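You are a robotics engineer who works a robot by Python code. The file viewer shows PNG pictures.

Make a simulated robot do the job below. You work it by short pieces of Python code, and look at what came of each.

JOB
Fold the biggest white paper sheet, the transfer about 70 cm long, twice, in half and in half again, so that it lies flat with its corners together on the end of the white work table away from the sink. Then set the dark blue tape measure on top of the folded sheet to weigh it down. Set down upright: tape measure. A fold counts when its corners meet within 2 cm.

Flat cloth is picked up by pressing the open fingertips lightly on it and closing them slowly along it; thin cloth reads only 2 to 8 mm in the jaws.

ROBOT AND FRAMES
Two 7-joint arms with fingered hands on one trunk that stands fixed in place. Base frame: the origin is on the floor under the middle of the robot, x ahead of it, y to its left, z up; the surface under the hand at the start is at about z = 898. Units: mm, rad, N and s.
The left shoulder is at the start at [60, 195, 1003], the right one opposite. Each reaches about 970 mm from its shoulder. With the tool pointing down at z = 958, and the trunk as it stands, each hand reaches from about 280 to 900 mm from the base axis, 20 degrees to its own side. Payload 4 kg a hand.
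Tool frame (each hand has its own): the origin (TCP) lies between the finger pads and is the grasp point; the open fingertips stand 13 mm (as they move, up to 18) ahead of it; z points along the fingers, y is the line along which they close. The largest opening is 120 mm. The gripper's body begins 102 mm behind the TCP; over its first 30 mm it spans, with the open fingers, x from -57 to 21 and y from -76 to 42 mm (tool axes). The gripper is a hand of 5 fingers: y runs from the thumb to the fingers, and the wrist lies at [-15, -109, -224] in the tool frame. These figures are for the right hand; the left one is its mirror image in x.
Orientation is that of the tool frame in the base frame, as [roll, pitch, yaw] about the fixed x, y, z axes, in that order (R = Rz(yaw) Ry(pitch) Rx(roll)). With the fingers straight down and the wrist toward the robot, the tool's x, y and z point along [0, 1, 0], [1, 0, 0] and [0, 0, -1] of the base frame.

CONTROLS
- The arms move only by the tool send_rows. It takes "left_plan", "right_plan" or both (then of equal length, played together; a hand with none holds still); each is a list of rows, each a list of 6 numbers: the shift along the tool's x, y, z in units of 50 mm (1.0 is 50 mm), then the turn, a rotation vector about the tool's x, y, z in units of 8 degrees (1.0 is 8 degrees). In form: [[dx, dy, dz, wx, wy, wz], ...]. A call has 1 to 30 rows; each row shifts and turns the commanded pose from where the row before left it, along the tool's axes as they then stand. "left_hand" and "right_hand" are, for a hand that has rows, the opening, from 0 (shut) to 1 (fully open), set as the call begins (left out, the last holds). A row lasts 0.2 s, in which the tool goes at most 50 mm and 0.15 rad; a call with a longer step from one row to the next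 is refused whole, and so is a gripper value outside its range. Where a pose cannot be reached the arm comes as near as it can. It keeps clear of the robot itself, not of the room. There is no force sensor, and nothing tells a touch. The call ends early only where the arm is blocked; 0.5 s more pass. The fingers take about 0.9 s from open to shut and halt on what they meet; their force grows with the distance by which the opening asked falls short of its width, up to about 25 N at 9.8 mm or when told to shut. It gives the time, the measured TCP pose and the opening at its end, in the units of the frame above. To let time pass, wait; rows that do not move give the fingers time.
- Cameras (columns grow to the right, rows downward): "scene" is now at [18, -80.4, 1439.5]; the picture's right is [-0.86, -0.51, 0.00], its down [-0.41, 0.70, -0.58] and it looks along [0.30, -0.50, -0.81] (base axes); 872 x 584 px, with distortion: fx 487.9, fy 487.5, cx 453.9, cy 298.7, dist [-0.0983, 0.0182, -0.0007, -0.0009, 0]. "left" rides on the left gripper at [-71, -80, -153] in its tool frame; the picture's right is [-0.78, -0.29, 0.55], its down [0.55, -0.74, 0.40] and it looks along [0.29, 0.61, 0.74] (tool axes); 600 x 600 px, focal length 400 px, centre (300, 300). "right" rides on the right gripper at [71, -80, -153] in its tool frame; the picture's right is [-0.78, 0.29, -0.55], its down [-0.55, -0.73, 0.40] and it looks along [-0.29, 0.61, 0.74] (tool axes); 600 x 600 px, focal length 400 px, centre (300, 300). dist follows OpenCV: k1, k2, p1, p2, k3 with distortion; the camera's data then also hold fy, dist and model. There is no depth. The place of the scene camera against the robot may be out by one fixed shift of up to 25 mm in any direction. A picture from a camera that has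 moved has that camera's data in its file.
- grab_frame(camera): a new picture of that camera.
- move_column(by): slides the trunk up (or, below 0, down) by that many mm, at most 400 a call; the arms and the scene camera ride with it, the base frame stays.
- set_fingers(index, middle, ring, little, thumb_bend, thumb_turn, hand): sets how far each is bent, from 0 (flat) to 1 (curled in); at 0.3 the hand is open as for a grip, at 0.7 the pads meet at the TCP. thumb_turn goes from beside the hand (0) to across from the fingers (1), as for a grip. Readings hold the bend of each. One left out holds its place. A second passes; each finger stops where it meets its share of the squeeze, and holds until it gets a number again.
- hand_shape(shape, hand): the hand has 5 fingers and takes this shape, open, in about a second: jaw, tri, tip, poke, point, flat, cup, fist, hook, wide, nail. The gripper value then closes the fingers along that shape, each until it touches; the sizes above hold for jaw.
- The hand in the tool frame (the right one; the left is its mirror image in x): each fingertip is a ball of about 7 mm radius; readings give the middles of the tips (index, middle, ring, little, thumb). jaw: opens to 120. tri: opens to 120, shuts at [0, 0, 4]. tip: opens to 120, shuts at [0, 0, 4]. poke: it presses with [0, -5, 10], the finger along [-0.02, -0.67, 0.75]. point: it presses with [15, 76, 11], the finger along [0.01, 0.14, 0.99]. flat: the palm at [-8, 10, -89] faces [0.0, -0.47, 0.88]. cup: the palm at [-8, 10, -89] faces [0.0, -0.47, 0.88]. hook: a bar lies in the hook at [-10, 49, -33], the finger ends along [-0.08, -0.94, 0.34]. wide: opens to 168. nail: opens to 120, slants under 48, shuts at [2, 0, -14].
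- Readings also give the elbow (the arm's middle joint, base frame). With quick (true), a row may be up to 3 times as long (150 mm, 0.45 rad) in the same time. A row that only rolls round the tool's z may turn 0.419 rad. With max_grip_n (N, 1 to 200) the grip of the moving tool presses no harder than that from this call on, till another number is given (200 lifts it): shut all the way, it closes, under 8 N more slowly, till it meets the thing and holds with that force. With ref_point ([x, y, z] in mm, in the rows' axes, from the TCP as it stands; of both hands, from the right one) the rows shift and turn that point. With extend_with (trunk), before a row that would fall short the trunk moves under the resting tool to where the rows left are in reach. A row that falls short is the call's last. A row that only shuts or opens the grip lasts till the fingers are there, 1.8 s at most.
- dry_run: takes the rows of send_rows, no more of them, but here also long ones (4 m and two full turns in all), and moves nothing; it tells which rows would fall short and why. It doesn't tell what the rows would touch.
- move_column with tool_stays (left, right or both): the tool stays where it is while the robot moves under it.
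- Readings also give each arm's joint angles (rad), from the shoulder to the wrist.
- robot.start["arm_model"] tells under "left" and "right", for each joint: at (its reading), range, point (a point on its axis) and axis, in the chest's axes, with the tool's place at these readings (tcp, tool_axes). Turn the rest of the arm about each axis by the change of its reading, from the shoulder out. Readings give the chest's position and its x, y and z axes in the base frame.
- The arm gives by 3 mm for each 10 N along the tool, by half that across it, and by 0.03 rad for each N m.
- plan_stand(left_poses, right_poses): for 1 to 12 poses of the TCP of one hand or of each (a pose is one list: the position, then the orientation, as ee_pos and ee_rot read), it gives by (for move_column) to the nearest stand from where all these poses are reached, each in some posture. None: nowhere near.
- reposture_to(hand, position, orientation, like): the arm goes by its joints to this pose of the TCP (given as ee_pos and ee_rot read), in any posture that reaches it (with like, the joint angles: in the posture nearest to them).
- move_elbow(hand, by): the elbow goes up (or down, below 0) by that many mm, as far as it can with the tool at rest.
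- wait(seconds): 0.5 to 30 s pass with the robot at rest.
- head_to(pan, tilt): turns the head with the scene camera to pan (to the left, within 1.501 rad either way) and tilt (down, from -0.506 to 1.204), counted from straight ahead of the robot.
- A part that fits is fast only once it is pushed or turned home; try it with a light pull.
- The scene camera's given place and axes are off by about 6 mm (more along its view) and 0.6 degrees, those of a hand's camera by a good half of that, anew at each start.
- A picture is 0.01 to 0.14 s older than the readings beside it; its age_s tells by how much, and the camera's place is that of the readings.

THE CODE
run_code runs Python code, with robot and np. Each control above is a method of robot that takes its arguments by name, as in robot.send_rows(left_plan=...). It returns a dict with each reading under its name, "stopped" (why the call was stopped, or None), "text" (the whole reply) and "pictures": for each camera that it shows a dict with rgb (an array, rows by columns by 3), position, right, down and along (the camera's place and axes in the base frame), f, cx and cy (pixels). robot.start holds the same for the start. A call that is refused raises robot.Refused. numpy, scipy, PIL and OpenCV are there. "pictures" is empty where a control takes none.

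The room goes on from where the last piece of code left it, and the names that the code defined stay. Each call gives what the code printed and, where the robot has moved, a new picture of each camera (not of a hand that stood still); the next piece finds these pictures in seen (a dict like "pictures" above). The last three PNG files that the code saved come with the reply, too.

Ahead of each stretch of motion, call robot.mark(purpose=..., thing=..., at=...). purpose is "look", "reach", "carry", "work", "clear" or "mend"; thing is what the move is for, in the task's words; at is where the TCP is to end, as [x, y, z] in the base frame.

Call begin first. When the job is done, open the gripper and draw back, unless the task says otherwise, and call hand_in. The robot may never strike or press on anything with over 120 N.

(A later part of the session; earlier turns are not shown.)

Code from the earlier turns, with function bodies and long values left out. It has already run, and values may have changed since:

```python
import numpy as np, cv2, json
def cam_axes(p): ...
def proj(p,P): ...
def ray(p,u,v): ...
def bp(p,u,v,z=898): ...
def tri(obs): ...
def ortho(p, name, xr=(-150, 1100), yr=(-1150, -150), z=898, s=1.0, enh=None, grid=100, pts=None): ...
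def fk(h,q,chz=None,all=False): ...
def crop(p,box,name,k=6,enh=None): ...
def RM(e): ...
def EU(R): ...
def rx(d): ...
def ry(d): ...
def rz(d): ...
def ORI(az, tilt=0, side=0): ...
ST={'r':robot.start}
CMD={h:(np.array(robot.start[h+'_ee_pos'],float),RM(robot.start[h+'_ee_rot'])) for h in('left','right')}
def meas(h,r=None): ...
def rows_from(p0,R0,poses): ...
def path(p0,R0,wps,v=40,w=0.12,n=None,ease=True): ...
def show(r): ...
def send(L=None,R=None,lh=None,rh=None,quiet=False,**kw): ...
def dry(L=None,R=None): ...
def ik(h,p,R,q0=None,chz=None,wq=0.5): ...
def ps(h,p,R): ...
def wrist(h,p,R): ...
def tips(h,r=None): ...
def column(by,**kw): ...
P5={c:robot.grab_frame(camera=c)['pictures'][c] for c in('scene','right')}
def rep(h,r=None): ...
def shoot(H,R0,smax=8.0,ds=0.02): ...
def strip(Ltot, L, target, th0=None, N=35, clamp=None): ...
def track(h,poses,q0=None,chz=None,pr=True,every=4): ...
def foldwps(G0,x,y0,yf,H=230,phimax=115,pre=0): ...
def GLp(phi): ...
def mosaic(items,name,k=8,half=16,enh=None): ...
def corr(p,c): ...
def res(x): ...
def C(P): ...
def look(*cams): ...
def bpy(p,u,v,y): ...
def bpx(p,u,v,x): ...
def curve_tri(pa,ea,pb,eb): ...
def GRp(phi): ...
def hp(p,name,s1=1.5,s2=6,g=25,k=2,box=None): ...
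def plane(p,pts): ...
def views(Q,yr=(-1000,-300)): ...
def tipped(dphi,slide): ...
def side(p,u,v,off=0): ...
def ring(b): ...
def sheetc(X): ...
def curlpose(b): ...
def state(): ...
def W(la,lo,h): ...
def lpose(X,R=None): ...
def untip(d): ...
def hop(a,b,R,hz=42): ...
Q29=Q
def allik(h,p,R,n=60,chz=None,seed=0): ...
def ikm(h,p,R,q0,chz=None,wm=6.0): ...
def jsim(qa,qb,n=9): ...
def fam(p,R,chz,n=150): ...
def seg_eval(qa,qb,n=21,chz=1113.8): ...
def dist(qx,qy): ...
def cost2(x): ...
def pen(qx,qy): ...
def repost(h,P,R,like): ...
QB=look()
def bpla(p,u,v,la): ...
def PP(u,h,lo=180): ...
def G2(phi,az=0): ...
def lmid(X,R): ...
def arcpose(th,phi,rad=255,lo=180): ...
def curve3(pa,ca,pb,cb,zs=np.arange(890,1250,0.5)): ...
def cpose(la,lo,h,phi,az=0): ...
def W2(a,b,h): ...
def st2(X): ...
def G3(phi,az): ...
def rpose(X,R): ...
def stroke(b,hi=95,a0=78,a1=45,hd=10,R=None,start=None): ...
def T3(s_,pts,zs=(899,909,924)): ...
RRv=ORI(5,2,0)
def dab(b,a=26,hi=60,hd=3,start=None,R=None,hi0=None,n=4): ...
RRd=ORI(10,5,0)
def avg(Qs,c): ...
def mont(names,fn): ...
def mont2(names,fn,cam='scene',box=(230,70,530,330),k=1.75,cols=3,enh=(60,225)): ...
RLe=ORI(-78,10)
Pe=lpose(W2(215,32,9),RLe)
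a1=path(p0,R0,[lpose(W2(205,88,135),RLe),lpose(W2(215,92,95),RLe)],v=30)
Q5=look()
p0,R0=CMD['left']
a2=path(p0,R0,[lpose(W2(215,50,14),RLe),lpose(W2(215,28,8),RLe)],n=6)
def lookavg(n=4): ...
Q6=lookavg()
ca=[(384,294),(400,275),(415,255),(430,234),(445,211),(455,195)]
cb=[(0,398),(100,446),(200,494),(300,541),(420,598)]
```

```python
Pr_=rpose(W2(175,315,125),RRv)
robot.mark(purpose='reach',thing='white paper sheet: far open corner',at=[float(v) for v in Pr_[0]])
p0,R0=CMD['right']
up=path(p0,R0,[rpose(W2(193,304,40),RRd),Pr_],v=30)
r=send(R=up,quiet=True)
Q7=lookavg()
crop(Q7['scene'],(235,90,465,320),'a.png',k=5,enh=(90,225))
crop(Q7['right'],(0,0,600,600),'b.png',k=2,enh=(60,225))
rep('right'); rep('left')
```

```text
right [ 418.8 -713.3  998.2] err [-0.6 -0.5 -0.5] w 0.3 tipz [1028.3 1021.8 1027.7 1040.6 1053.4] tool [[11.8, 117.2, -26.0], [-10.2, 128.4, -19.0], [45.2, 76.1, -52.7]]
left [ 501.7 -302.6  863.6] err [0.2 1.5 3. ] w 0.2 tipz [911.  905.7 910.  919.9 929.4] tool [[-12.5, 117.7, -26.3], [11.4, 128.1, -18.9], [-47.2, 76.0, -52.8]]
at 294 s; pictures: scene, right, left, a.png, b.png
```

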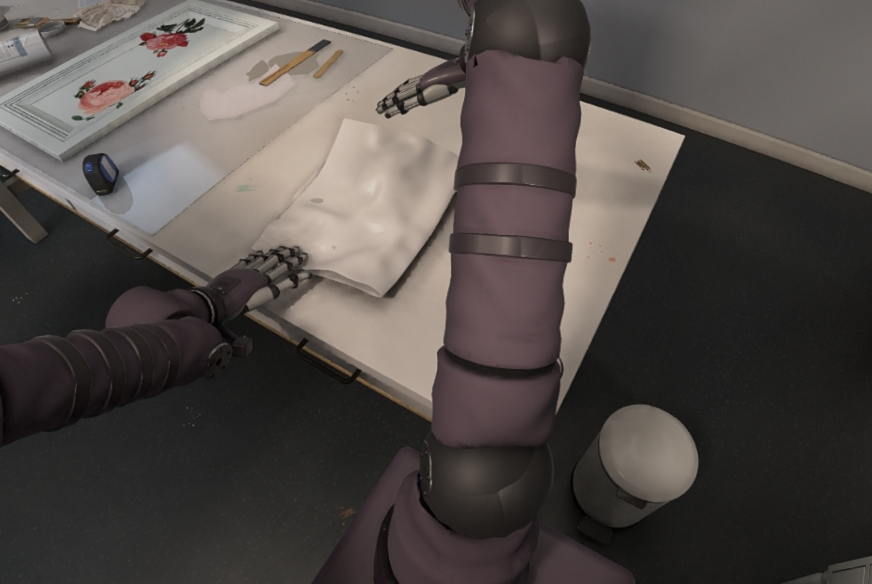

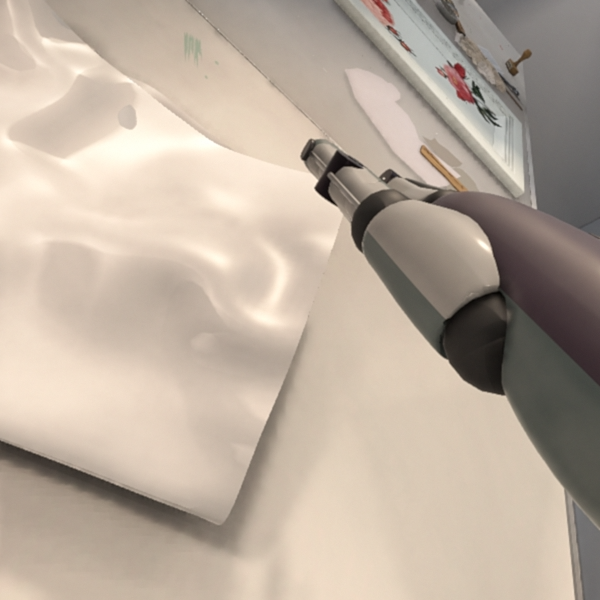

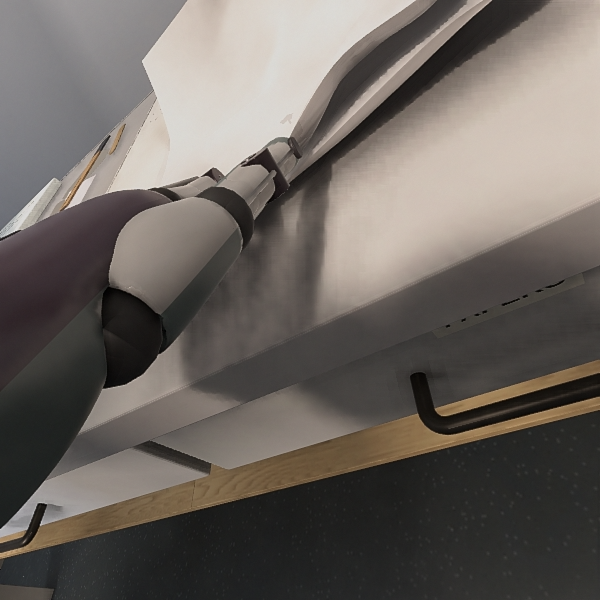

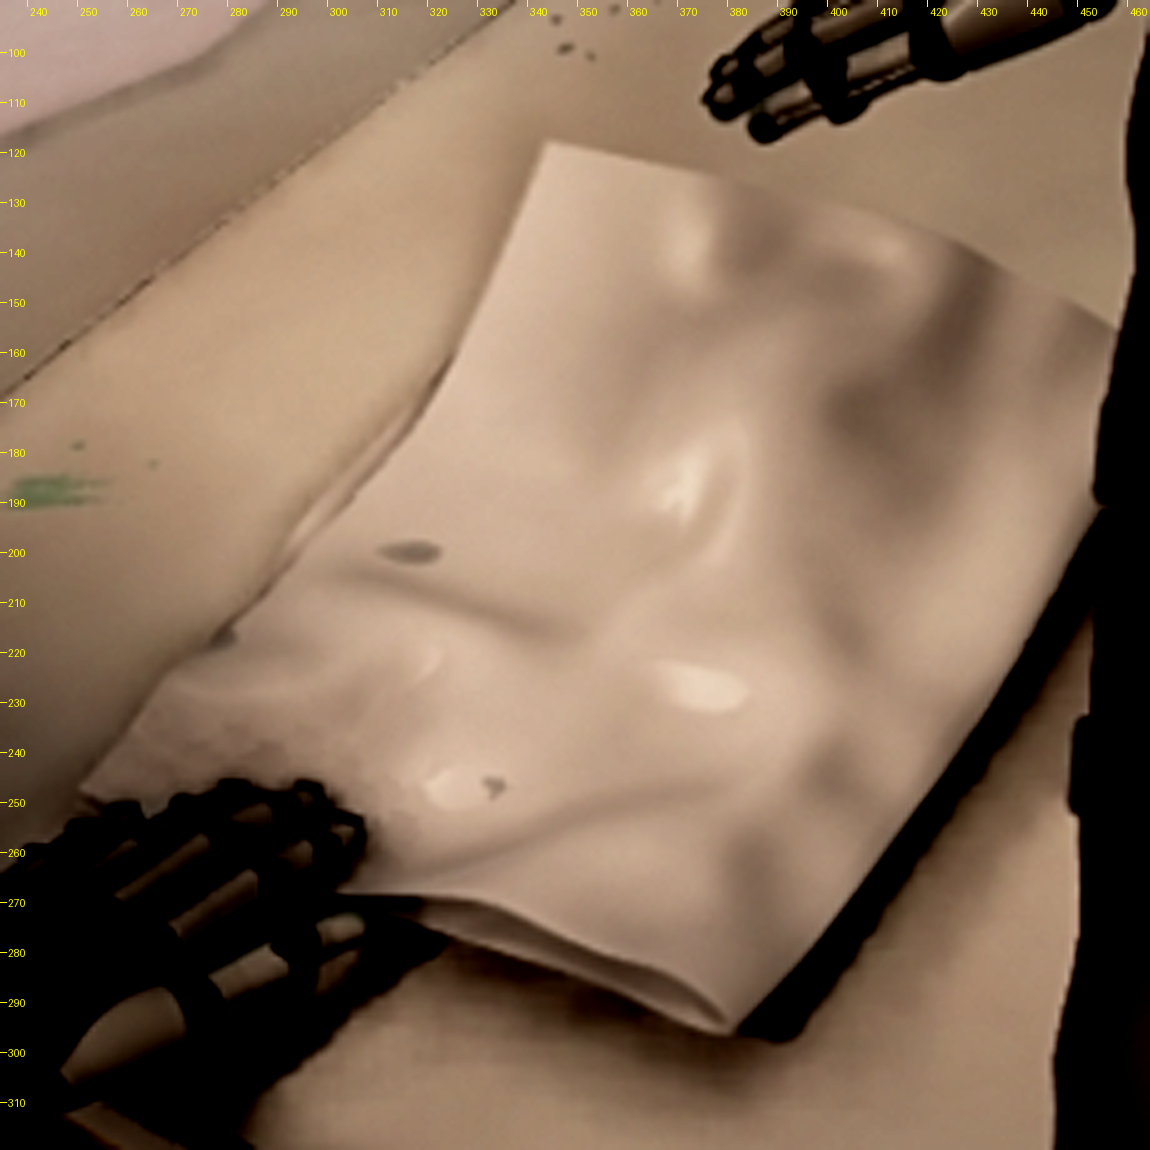

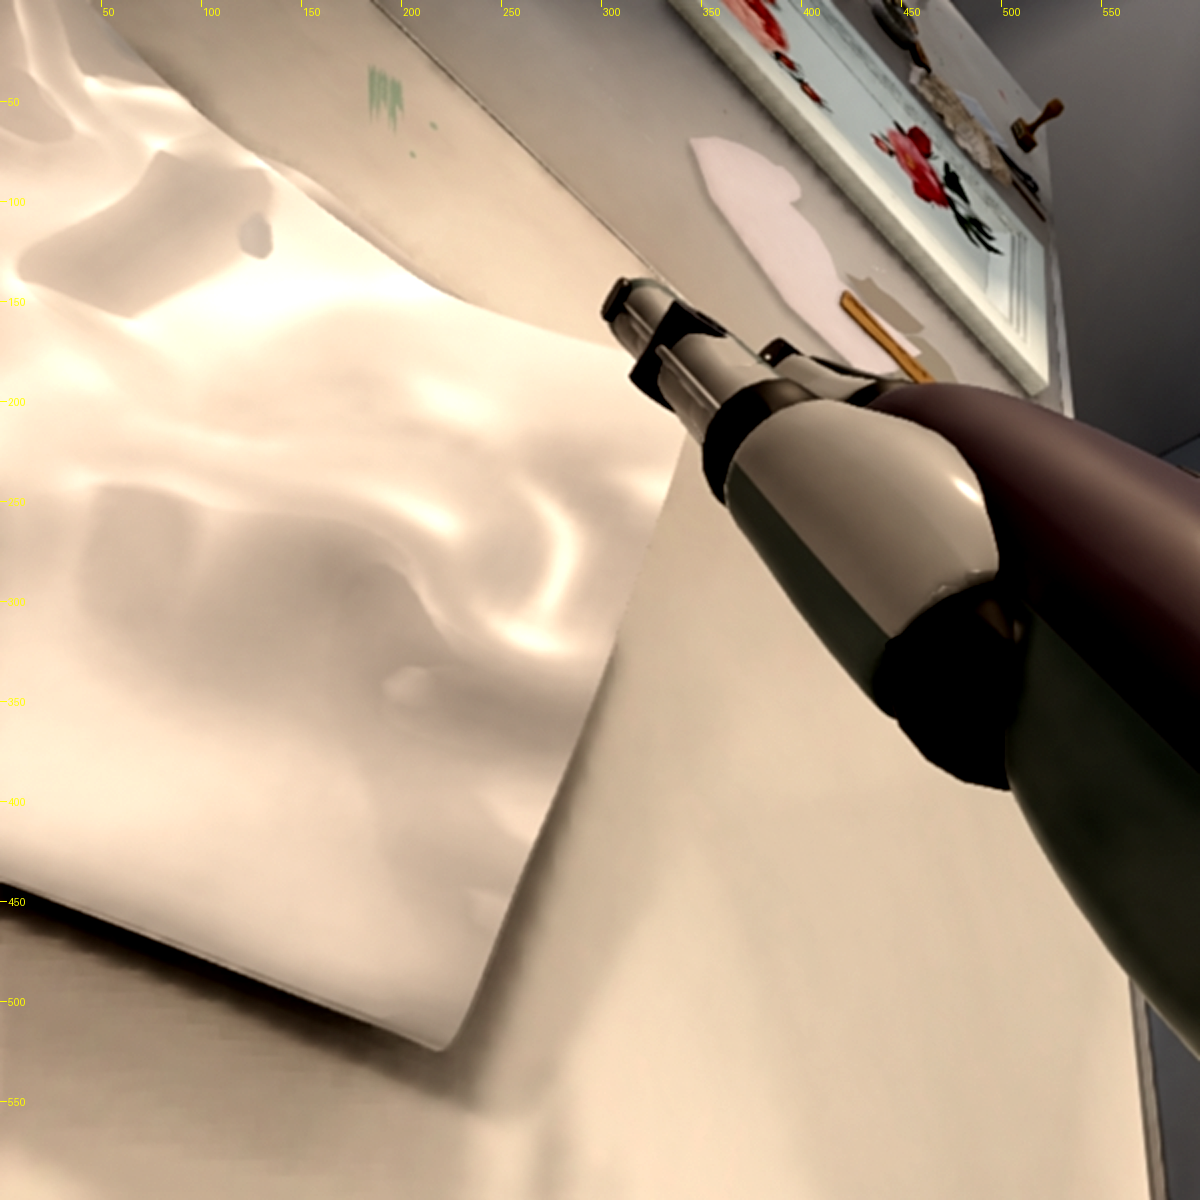

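```python
crop(Q7['left'],(110,0,250,200),'a.png',k=6,enh=(150,235))
X=tri([(Q7['scene'],343.5,118),(Q7['left'],142,62)]); print('C',st2(X[0]),X[1])
ca=[(400,275),(415,255),(430,234),(445,211),(453,193)]
cb=[(0,440),(100,477),(200,517),(222,524)]
for (X,e) in curve3(Q7['scene'],ca[2:],Q7['right'],cb): print(st2(W(*X)),e)
print('far edge')
ca=[(360,121),(378,124),(400,130),(425,137),(445,148),(456,155)]
cb=[(343,215),(320,275),(305,328),(290,365),(262,435),(240,495),(228,520)]
for (X,e) in curve3(Q7['scene'],ca,Q7['right'],cb): print(st2(W(*X)),e)
T3(Q7['right'],[('F',(223,524))],zs=(902,909,919,929,939))
T3(Q7['scene'],[('K',(380,296)),('B',(250,248))],zs=(902,909,919,929))
```

```text
C [264.8 321.   72. ] [array([0.5, 0.3]), array([-1. ,  0.3])]
[ 16.7 155.8  -9. ] 90.6
[  3.2 197.9  15. ] 0.8
[ -0.4 229.9  32.5] 0.2
far edge
[231.  324.5  71. ] 8.2
[181.2 307.4  86.5] 0.2
[131.9 300.9  89. ] 0.2
[ 80.3 298.8  87.5] 0.2
[ 41.3 300.   72. ] 0.2
[ 20.5 303.4  59. ] 0.2
F (223, 524) [[1.2, 322.4, 3.0], [0.3, 319.3, 10.0], [-1.1, 315.0, 20.0], [-2.5, 310.5, 30.0], [-3.8, 306.2, 40.0]]
K (380, 296) [[37.7, -9.6, 3.0], [34.7, -14.0, 10.0], [30.5, -20.1, 20.0], [26.4, -26.3, 30.0]]
B (250, 248) [[299.1, 5.4, 3.0], [293.4, 0.9, 10.0], [285.1, -5.5, 20.0], [276.8, -12.0, 30.0]]
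at 294 s; pictures: a.png
```

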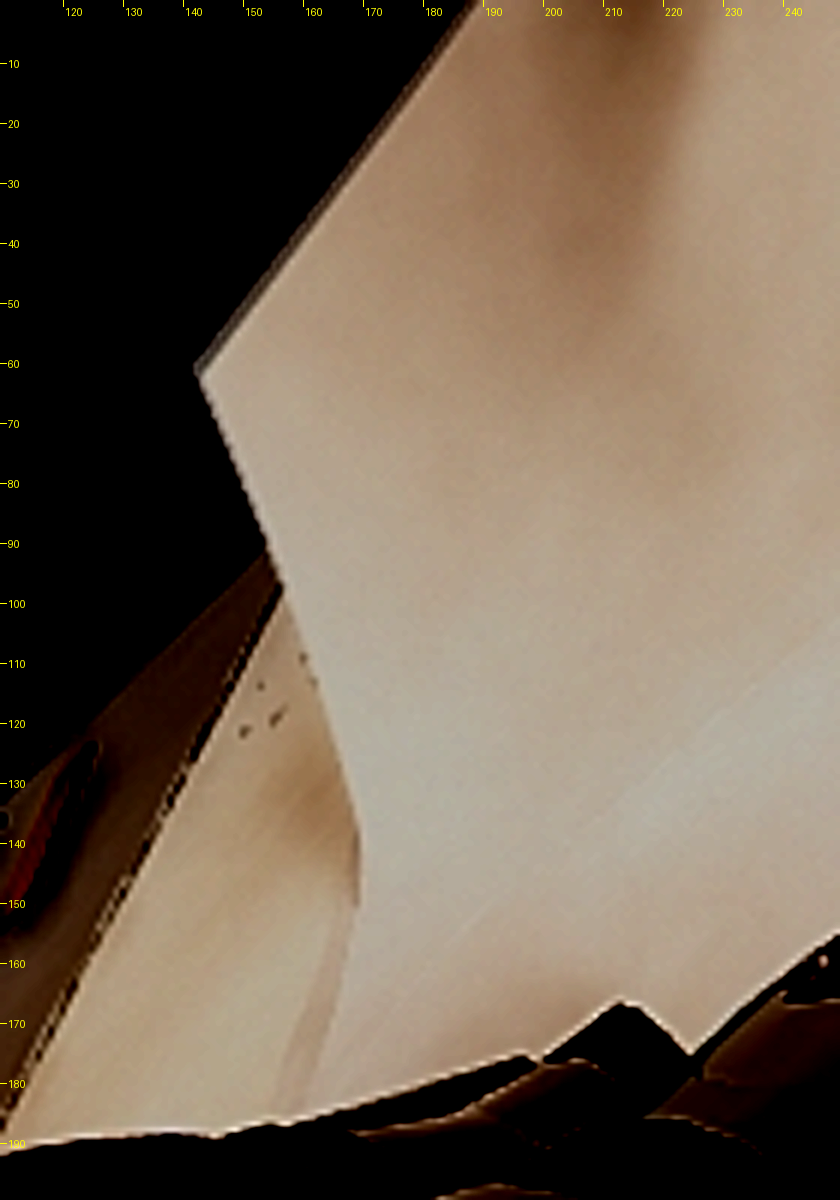

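```python
ortho(P5['scene'],'a.png',xr=(80,800),yr=(-1080,-850),s=2,enh=(110,200),grid=50)
ortho(QB['scene'],'b.png',xr=(-80,640),yr=(-800,-300),s=2,enh=(140,215),grid=50)
ortho(Q29['scene'],'c.png',xr=(-80,640),yr=(-800,-300),s=2,enh=(140,215),grid=50)
```

```text
at 294 s; pictures: a.png, b.png, c.png
```

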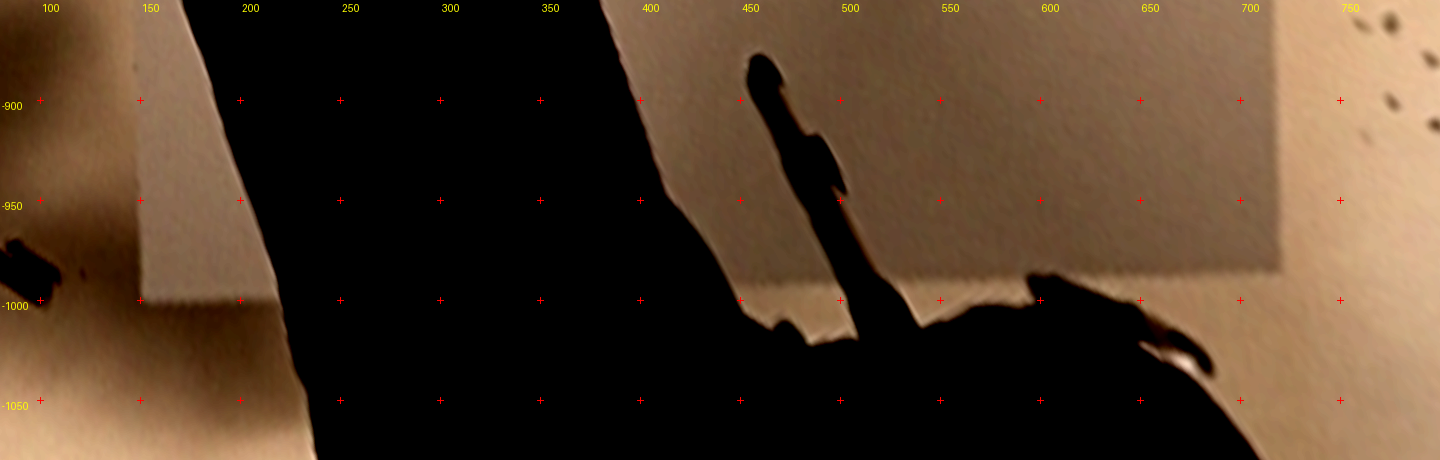

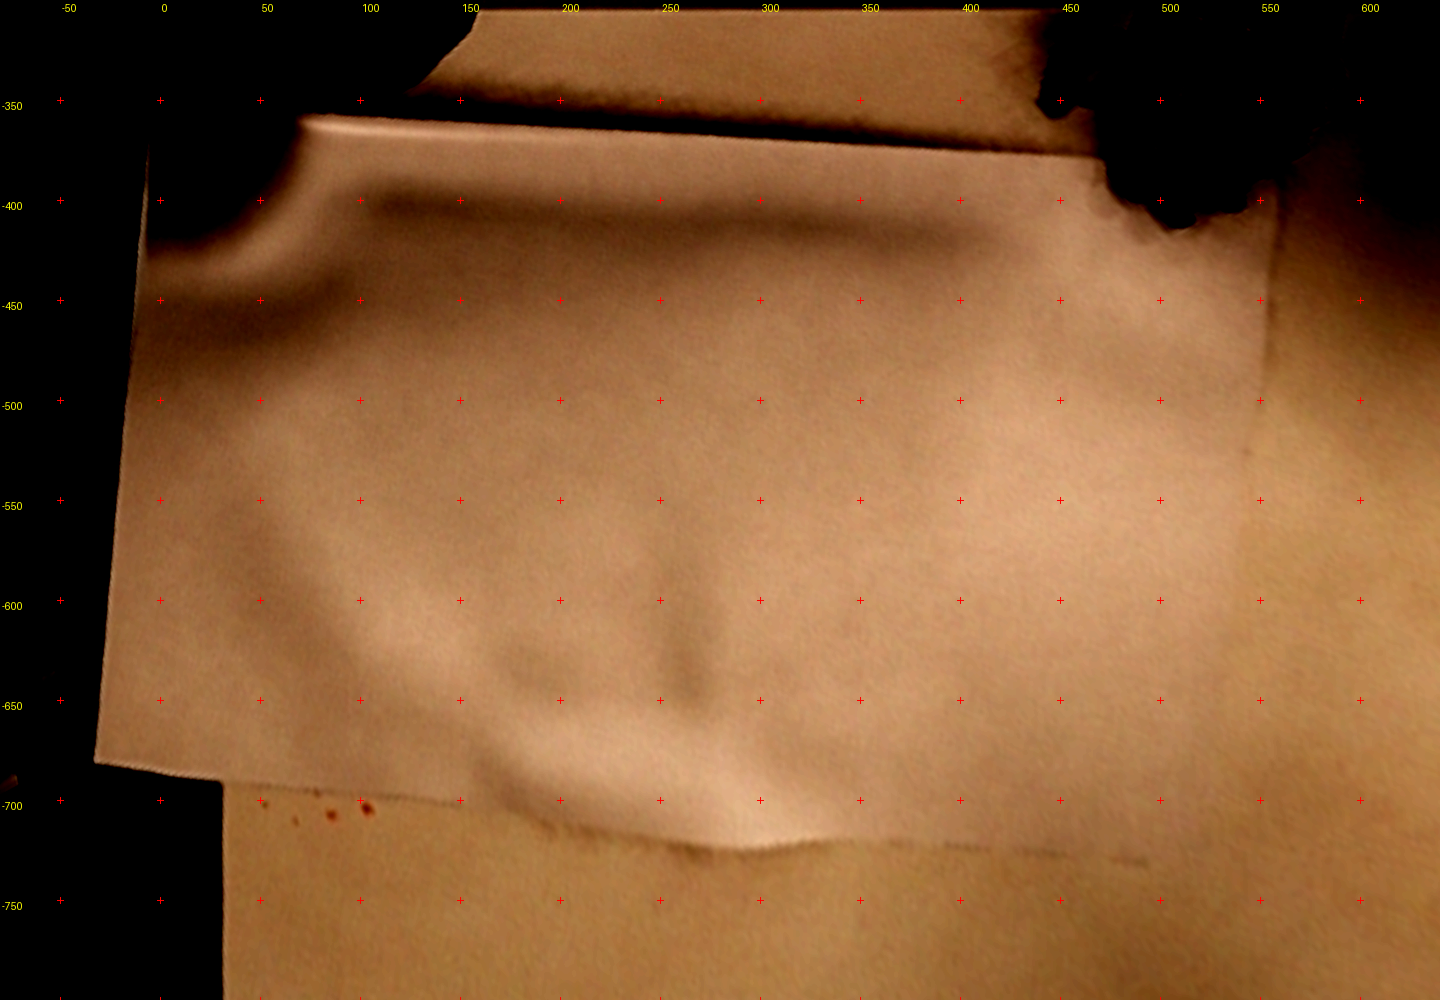

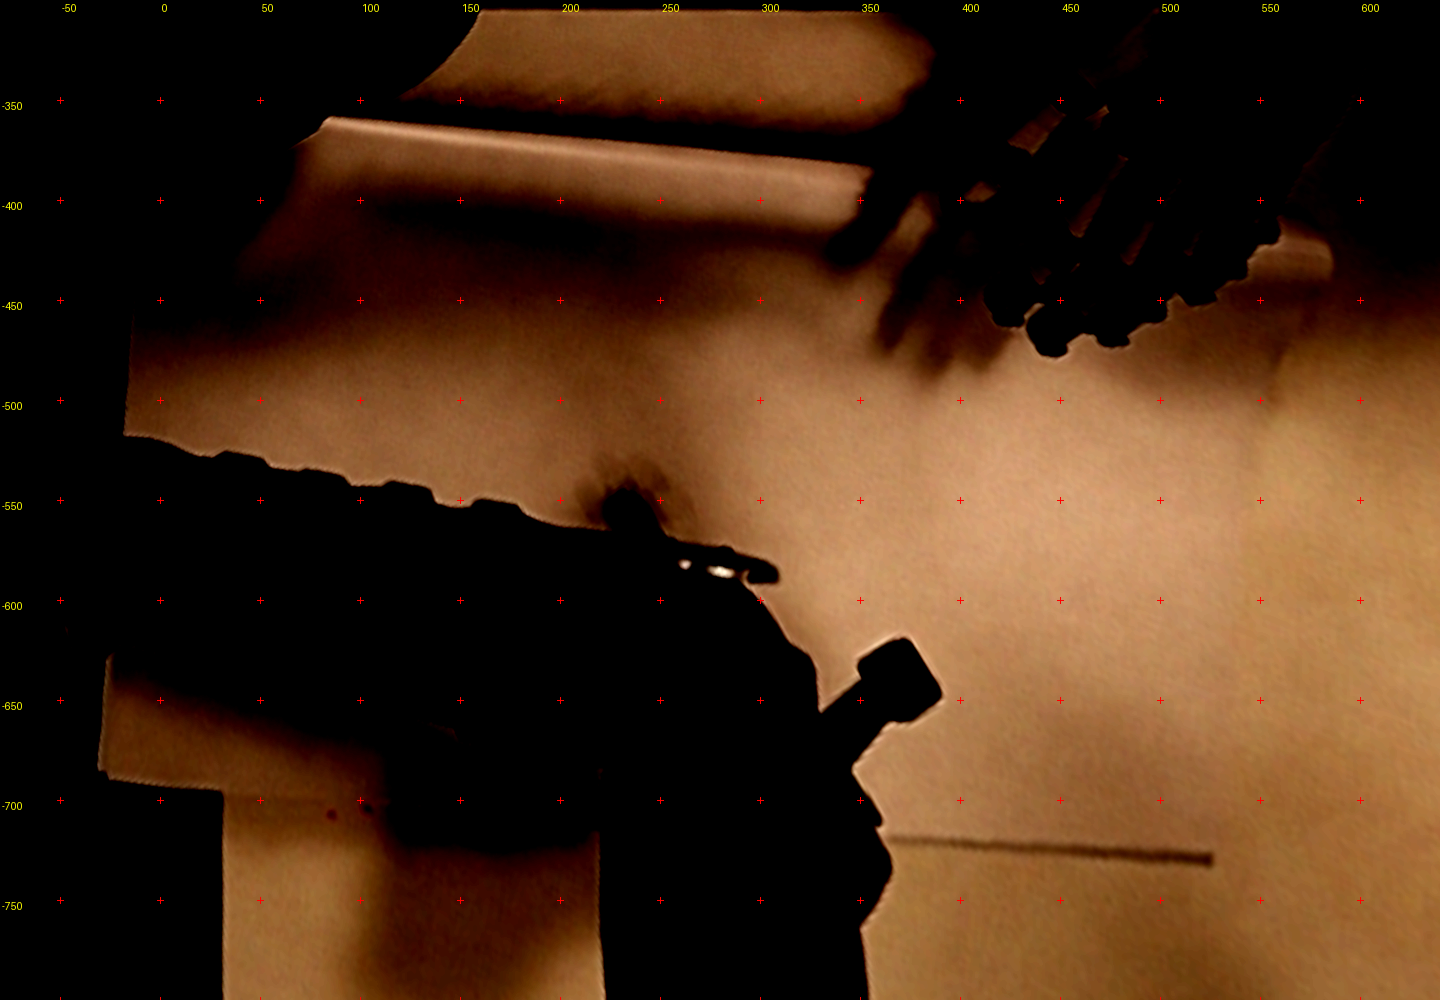

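```python
def PW(x,y,h): return np.array([x,y,899.+h])
seq=[(W2(-70,228,110),ORI(10,28)),(W2(-35,225,32),ORI(10,45)),(W2(25,225,30),ORI(10,45)),
     (W2(60,200,170),ORI(5,30)),(PW(430,-520,310),ORI(-35,5)),(PW(450,-350,300),ORI(-90,0)),
     (PW(450,-430,245),ORI(-90,-12)),(PW(450,-520,200),ORI(-90,-22)),(PW(450,-610,125),ORI(-90,-32)),(PW(450,-675,36),ORI(-90,-40)),(PW(450,-715,70),ORI(-90,-30))]
rr=rows_from(*CMD['right'],seq)
d=robot.dry_run(right_plan=rr); print(d['text'])
print(ST['r'].keys())
```

```text
every row is in reach
right fingertips at the last pose, as now bent (base frame): [[462.0, -830.0, 934.0], [439.0, -836.0, 922.0], [417.0, -830.0, 932.0], [394.0, -815.0, 957.0], [496.0, -808.0, 977.0]]
dict_keys(['stopped', 'text', 'clock', 'left_ee_pos', 'left_ee_rot', 'left_width', 'left_shape', 'left_bend', 'left_fingertips', 'left_joint angles', 'left_elbow', 'right_ee_pos', 'right_ee_rot', 'right_width', 'right_shape', 'right_bend', 'right_fingertips', 'right_joint angles', 'right_elbow', "right joints allow a turn about the tool's z of", 'trunk travel left (down, up)', 'chest position', 'chest axes', 'head pan, tilt', 'pictures'])
at 294 s; pictures: scene
```

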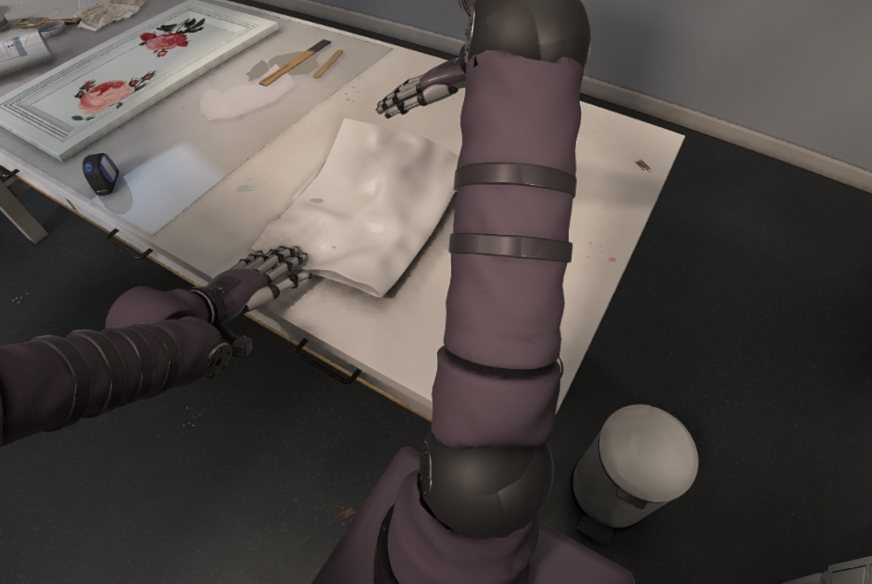

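```python
pp=path(*CMD['right'],seq,v=40)
o=track('right',pp,every=3)
```

```text
0 [ 389. -705. 1002.] e 0 [ 0.99  0.36 -0.11  1.31  0.69  0.99 -1.56] elb [ 145. -430. 1364.] wr [ 262. -733. 1215.]
   3 [ 295. -672. 1009.] e 0 [ 1.31  0.29 -0.11  1.51  1.12  1.31 -2.08] elb [  90. -431. 1376.] wr [ 108. -719. 1168.]
   6 [ 322. -661.  933.] e 0 [ 1.45  0.57 -0.03  1.48  1.39  1.5  -2.4 ] elb [  84. -496. 1297.] wr [  95. -716. 1019.]
   9 [ 399. -641.  954.] e 0 [ 1.31  0.48 -0.    1.56  1.42  1.29 -2.34] elb [ 109. -473. 1327.] wr [ 176. -690. 1054.]
   12 [ 416. -616. 1077.] e 0 [ 1.16  0.1   0.02  1.67  1.21  1.01 -1.93] elb [  90. -376. 1417.] wr [ 214. -644. 1219.]
   15 [ 423. -580. 1155.] e 0 [ 1.13 -0.18  0.27  1.79  0.79  0.63 -1.22] elb [  57. -288. 1456.] wr [ 248. -562. 1331.]
   18 [ 428. -536. 1205.] e 0 [ 1.53 -0.4   0.8   1.83  0.34  0.6  -0.41] elb [  82. -201. 1468.] wr [ 297. -483. 1410.]
   21 [ 435. -477. 1209.] e 0 [ 1.78 -0.7   1.02  1.88  0.33  0.69  0.03] elb [ 135. -103. 1448.] wr [ 340. -397. 1424.]
   24 [ 444. -400. 1206.] e 0 [ 1.86 -1.03  1.09  1.88  0.4   0.89  0.43] elb [ 176.   -8. 1392.] wr [ 383. -299. 1425.]
   27 [ 450. -352. 1200.] e 0 [ 1.95 -1.22  1.12  1.79  0.41  1.16  0.77] elb [ 210.   31. 1342.] wr [ 428. -243. 1424.]
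   30 [ 450. -425. 1147.] e 0 [ 2.17 -1.02  1.23  1.74  0.46  1.12  0.71] elb [ 254.  -53. 1374.] wr [ 435. -362. 1388.]
   33 [ 450. -525. 1096.] e 20 [ 2.22 -0.13  1.74  1.84 -0.5   0.97  1.33] elb [ 121. -296. 1448.] wr [ 410. -493. 1345.]
   36 [ 450. -611. 1023.] e 0 [ 1.52  0.59  1.26  1.53 -1.    1.35  1.41] elb [ 105. -483. 1314.] wr [ 435. -638. 1270.]
   39 [ 450. -677.  935.] e 0 [ 1.41  0.88  1.16  1.19 -1.07  1.42  1.21] elb [ 140. -522. 1223.] wr [ 435. -735. 1177.]
   41 [ 450. -715.  969.] e 0 [ 1.39  0.81  1.14  1.17 -1.16  1.38  1.22] elb [ 141. -514. 1243.] wr [ 435. -733. 1217.]
at 294 s; pictures: none, as the robot has not moved
```

```python
robot.mark(purpose='reach',thing='white paper sheet: second crease, to turn the folded sheet over so that it lies flat',at=[float(v) for v in W2(25,225,30)])
p0,R0=CMD['right']
pp=path(p0,R0,[(W2(-75,228,115),ORI(10,30))],v=40)
r=send(R=pp,quiet=True)
r=robot.hand_shape(shape='tri',hand='right'); ST['r']=r
Q8=lookavg(2)
rep('right'); print(r['right_fingertips'],r['right_elbow'],r['right_joint angles'])
crop(Q8['right'],(0,0,600,600),'b.png',k=2,enh=(60,225))
```

```text
right [ 286.5 -672.9 1015.3] err [-0.4 -2.8  1.3] w 113.2 tipz [1044.8 1045.2 1064.7 1067.1  981.2] tool [[9.4, 68.1, 5.2], [-9.1, 67.8, 4.6], [9.2, -60.5, 4.5]]
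[[9.4, 68.1, 5.2], [-9.1, 67.8, 4.6], [-23.7, -10.4, -63.0], [-37.8, -10.8, -66.0], [9.2, -60.5, 4.5]] [76.1, -435.6, 1371.9] [1.407, 0.302, -0.075, 1.51, 1.182, 1.408, -2.147]
at 297 s; pictures: scene, right, b.png
```

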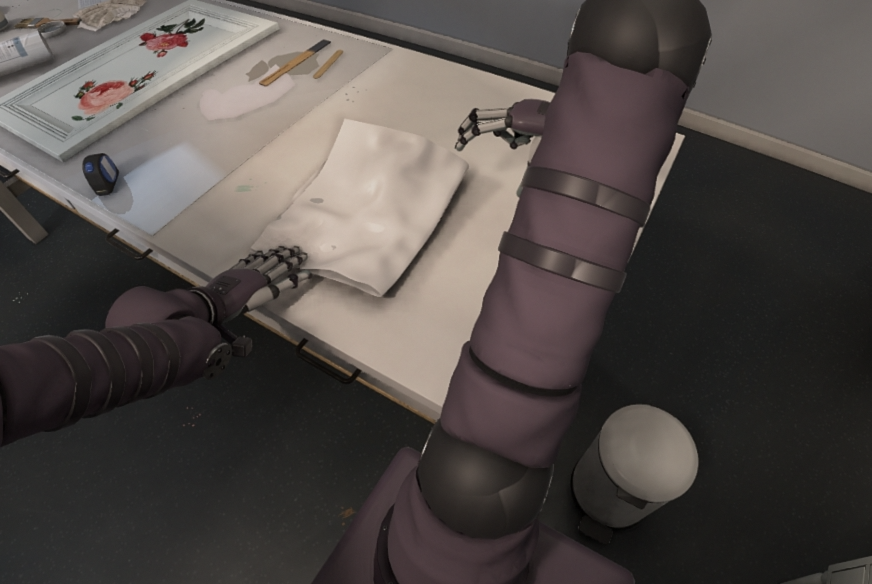

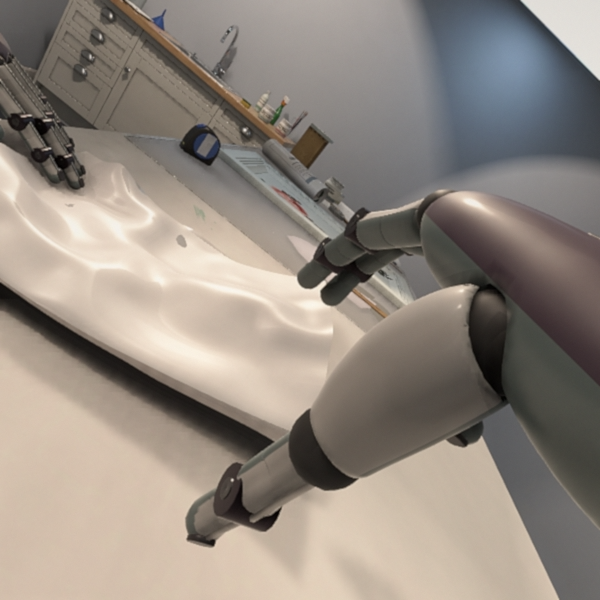

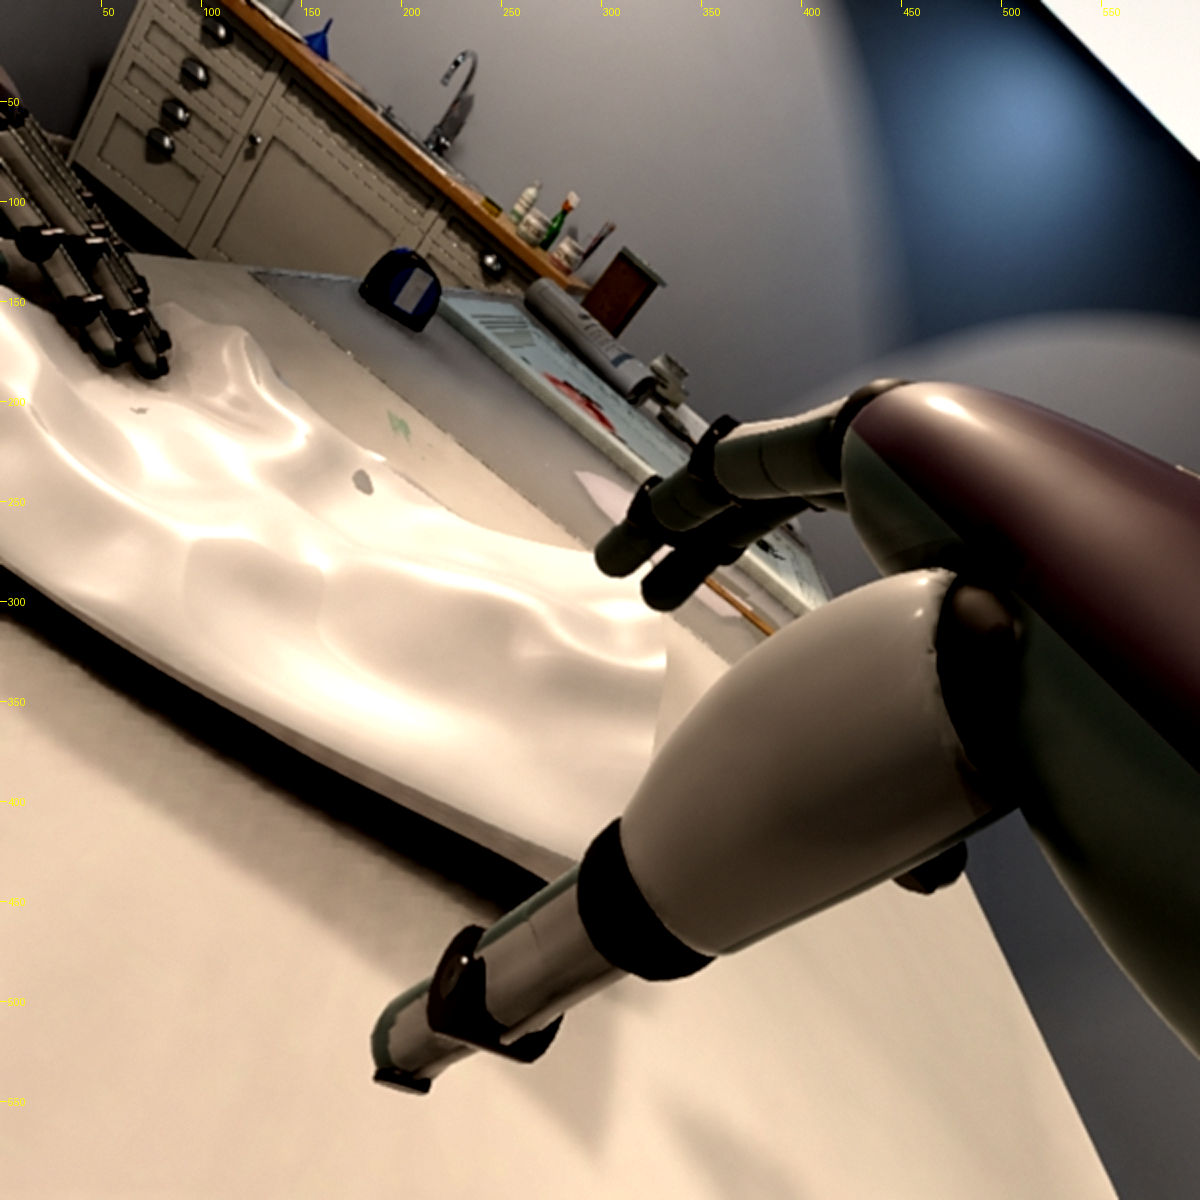

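```python
crop(Q8['scene'],(370,120,490,310),'a.png',k=6,enh=(90,225))
crop(Q8['right'],(0,260,320,480),'b.png',k=4,enh=(20,200))
ca=[(400,275),(415,255),(430,234),(445,211),(453,196),(461,181),(467,167)]
cb=[(0,282),(50,314),(100,344),(150,371),(200,396),(250,418),(287,433)]
for (X,e) in curve3(Q8['scene'],ca,Q8['right'],cb): print(st2(W(*X)),e)
cb7=[(0,440),(100,477),(200,517),(222,524)]
for (X,e) in curve3(Q7['right'],cb7,Q8['right'],cb): print(st2(W(*X)),e)
X=tri([(Q8['scene'],467.5,165),(Q7['right'],223,524)]); print('F',st2(X[0]),X[1])
```

```text
[29.1 49.9 -9. ] 37.8
[13.2 81.5 15. ] 0.3
[  6.1 132.8  18. ] 0.3
[ -0.4 189.4  24. ] 0.1
[ -1.9 227.3  28. ] 0.4
[ -4.4 263.7  35. ] 0.3
[ -7.1 289.   49.5] 14.0
[  1.8 198.6  23. ] 0.2
[-1.000e-01  2.439e+02  2.850e+01] 0.1
[ -3.9 294.   38.5] 10.2
[ -4.  305.5  40.5] 25.3
F [ -3.3 305.8  40.3] [array([0.3, 0. ]), array([ 0.1, -1.4])]
at 297 s; pictures: a.png, b.png
```

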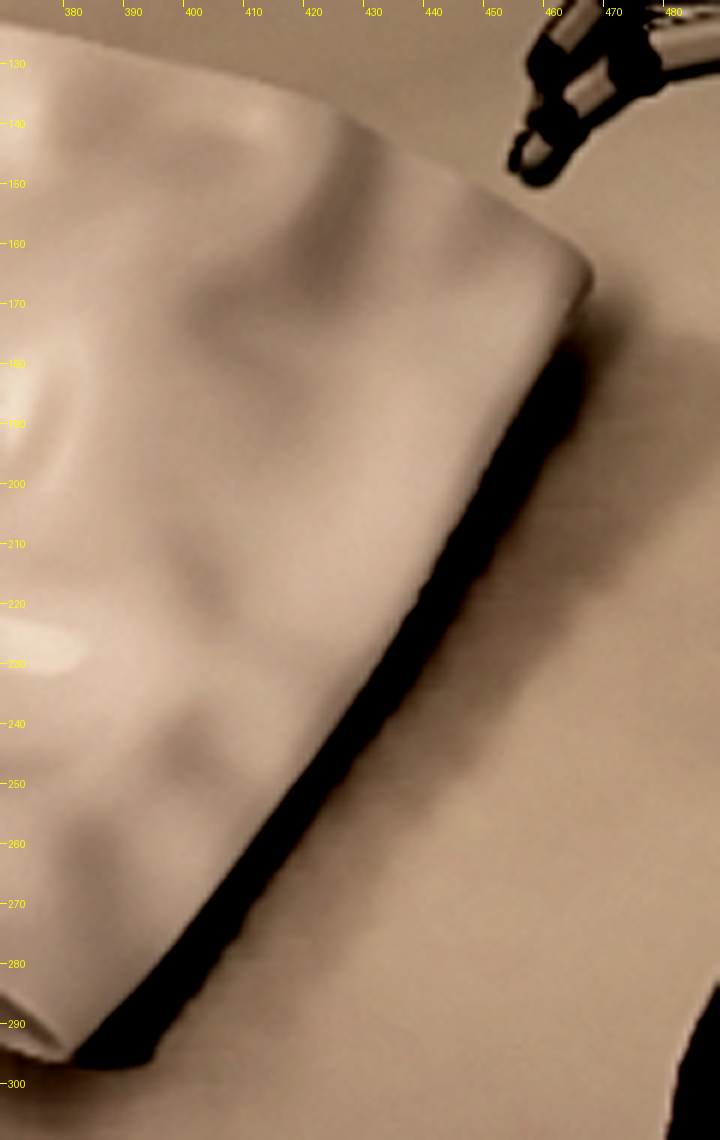

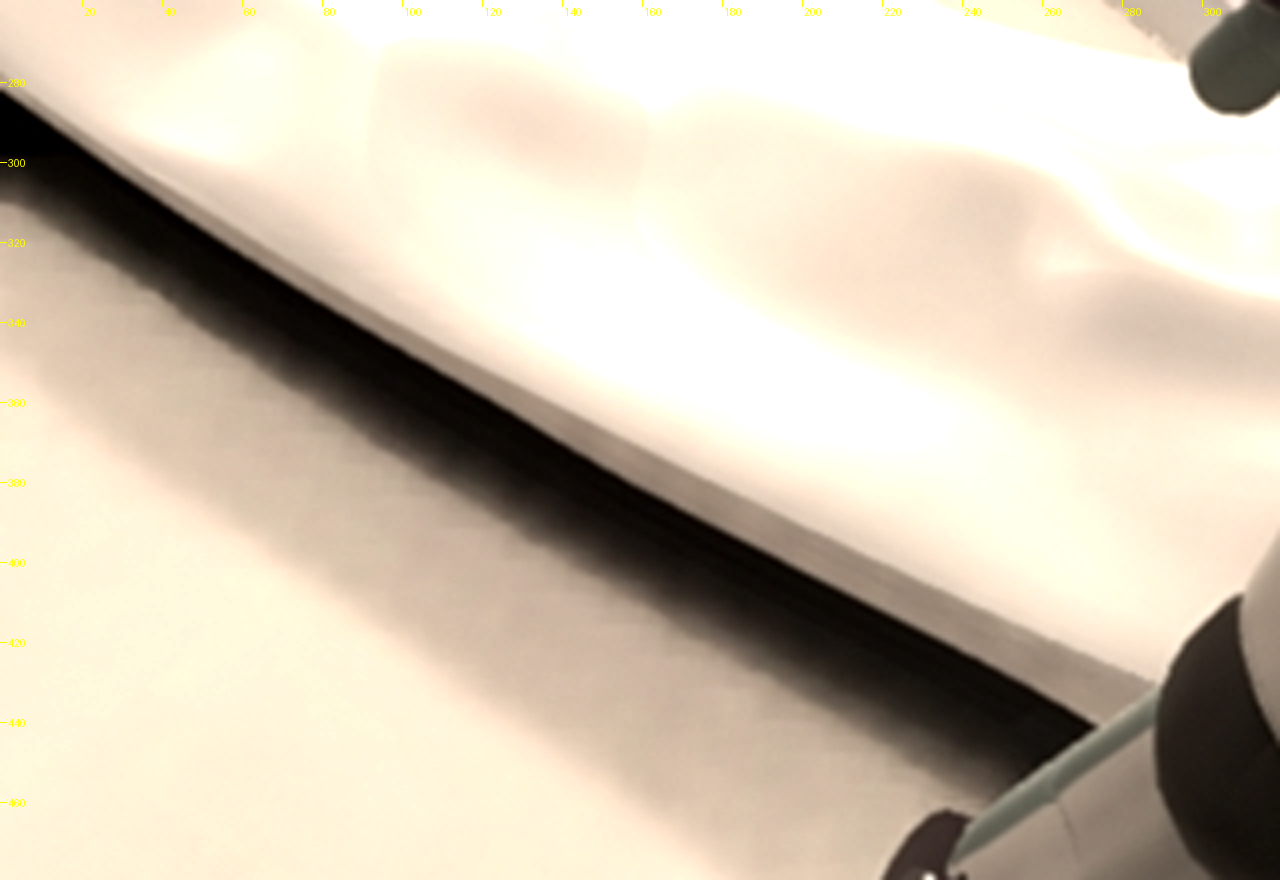

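```python
RRq=ORI(10,2)
Pq=rpose(W2(243,297,5),RRq)
robot.mark(purpose='work',thing='white paper sheet: lay the far corner of the flap on the bottom corner and hold it',at=[float(v) for v in Pq[0]])
r=robot.hand_shape(shape='flat',hand='right'); ST['r']=r
p0,R0=CMD['right']; print(st2(tips('right')[1]))
a1=path(p0,R0,[rpose(W2(130,262,150),ORI(10,12)),rpose(W2(205,275,105),RRq)],v=40)
a2=path(*a1[-1],[rpose(W2(220,287,50),RRq),rpose(W2(232,296,16),RRq),Pq],n=8)
r=send(R=a1+a2,quiet=True)
Q9=lookavg()
crop(Q9['scene'],(235,90,465,320),'a.png',k=5,enh=(90,225))
crop(Q9['right'],(0,0,600,600),'b.png',k=2,enh=(60,225))
crop(Q9['left'],(110,20,300,220),'c.png',k=5,enh=(150,235))
rep('right'); rep('left')
```

```text
[ 23.7 241.7 188.8]
right [ 482.9 -695.2  878.2] err [-0.9 -0.8 -0.5] w 0.0 tipz [909.7 904.9 909.1 923.1 934.7] tool [[12.3, 116.6, -26.1], [-10.3, 130.3, -20.6], [45.7, 76.5, -53.1]]
left [ 501.7 -302.5  863.6] err [0.2 1.6 3. ] w 0.2 tipz [910.9 906.4 909.9 919.8 929.3] tool [[-12.5, 117.7, -26.3], [11.5, 127.9, -19.8], [-47.2, 76.0, -52.8]]
at 301 s; pictures: scene, right, a.png, b.png, c.png
```

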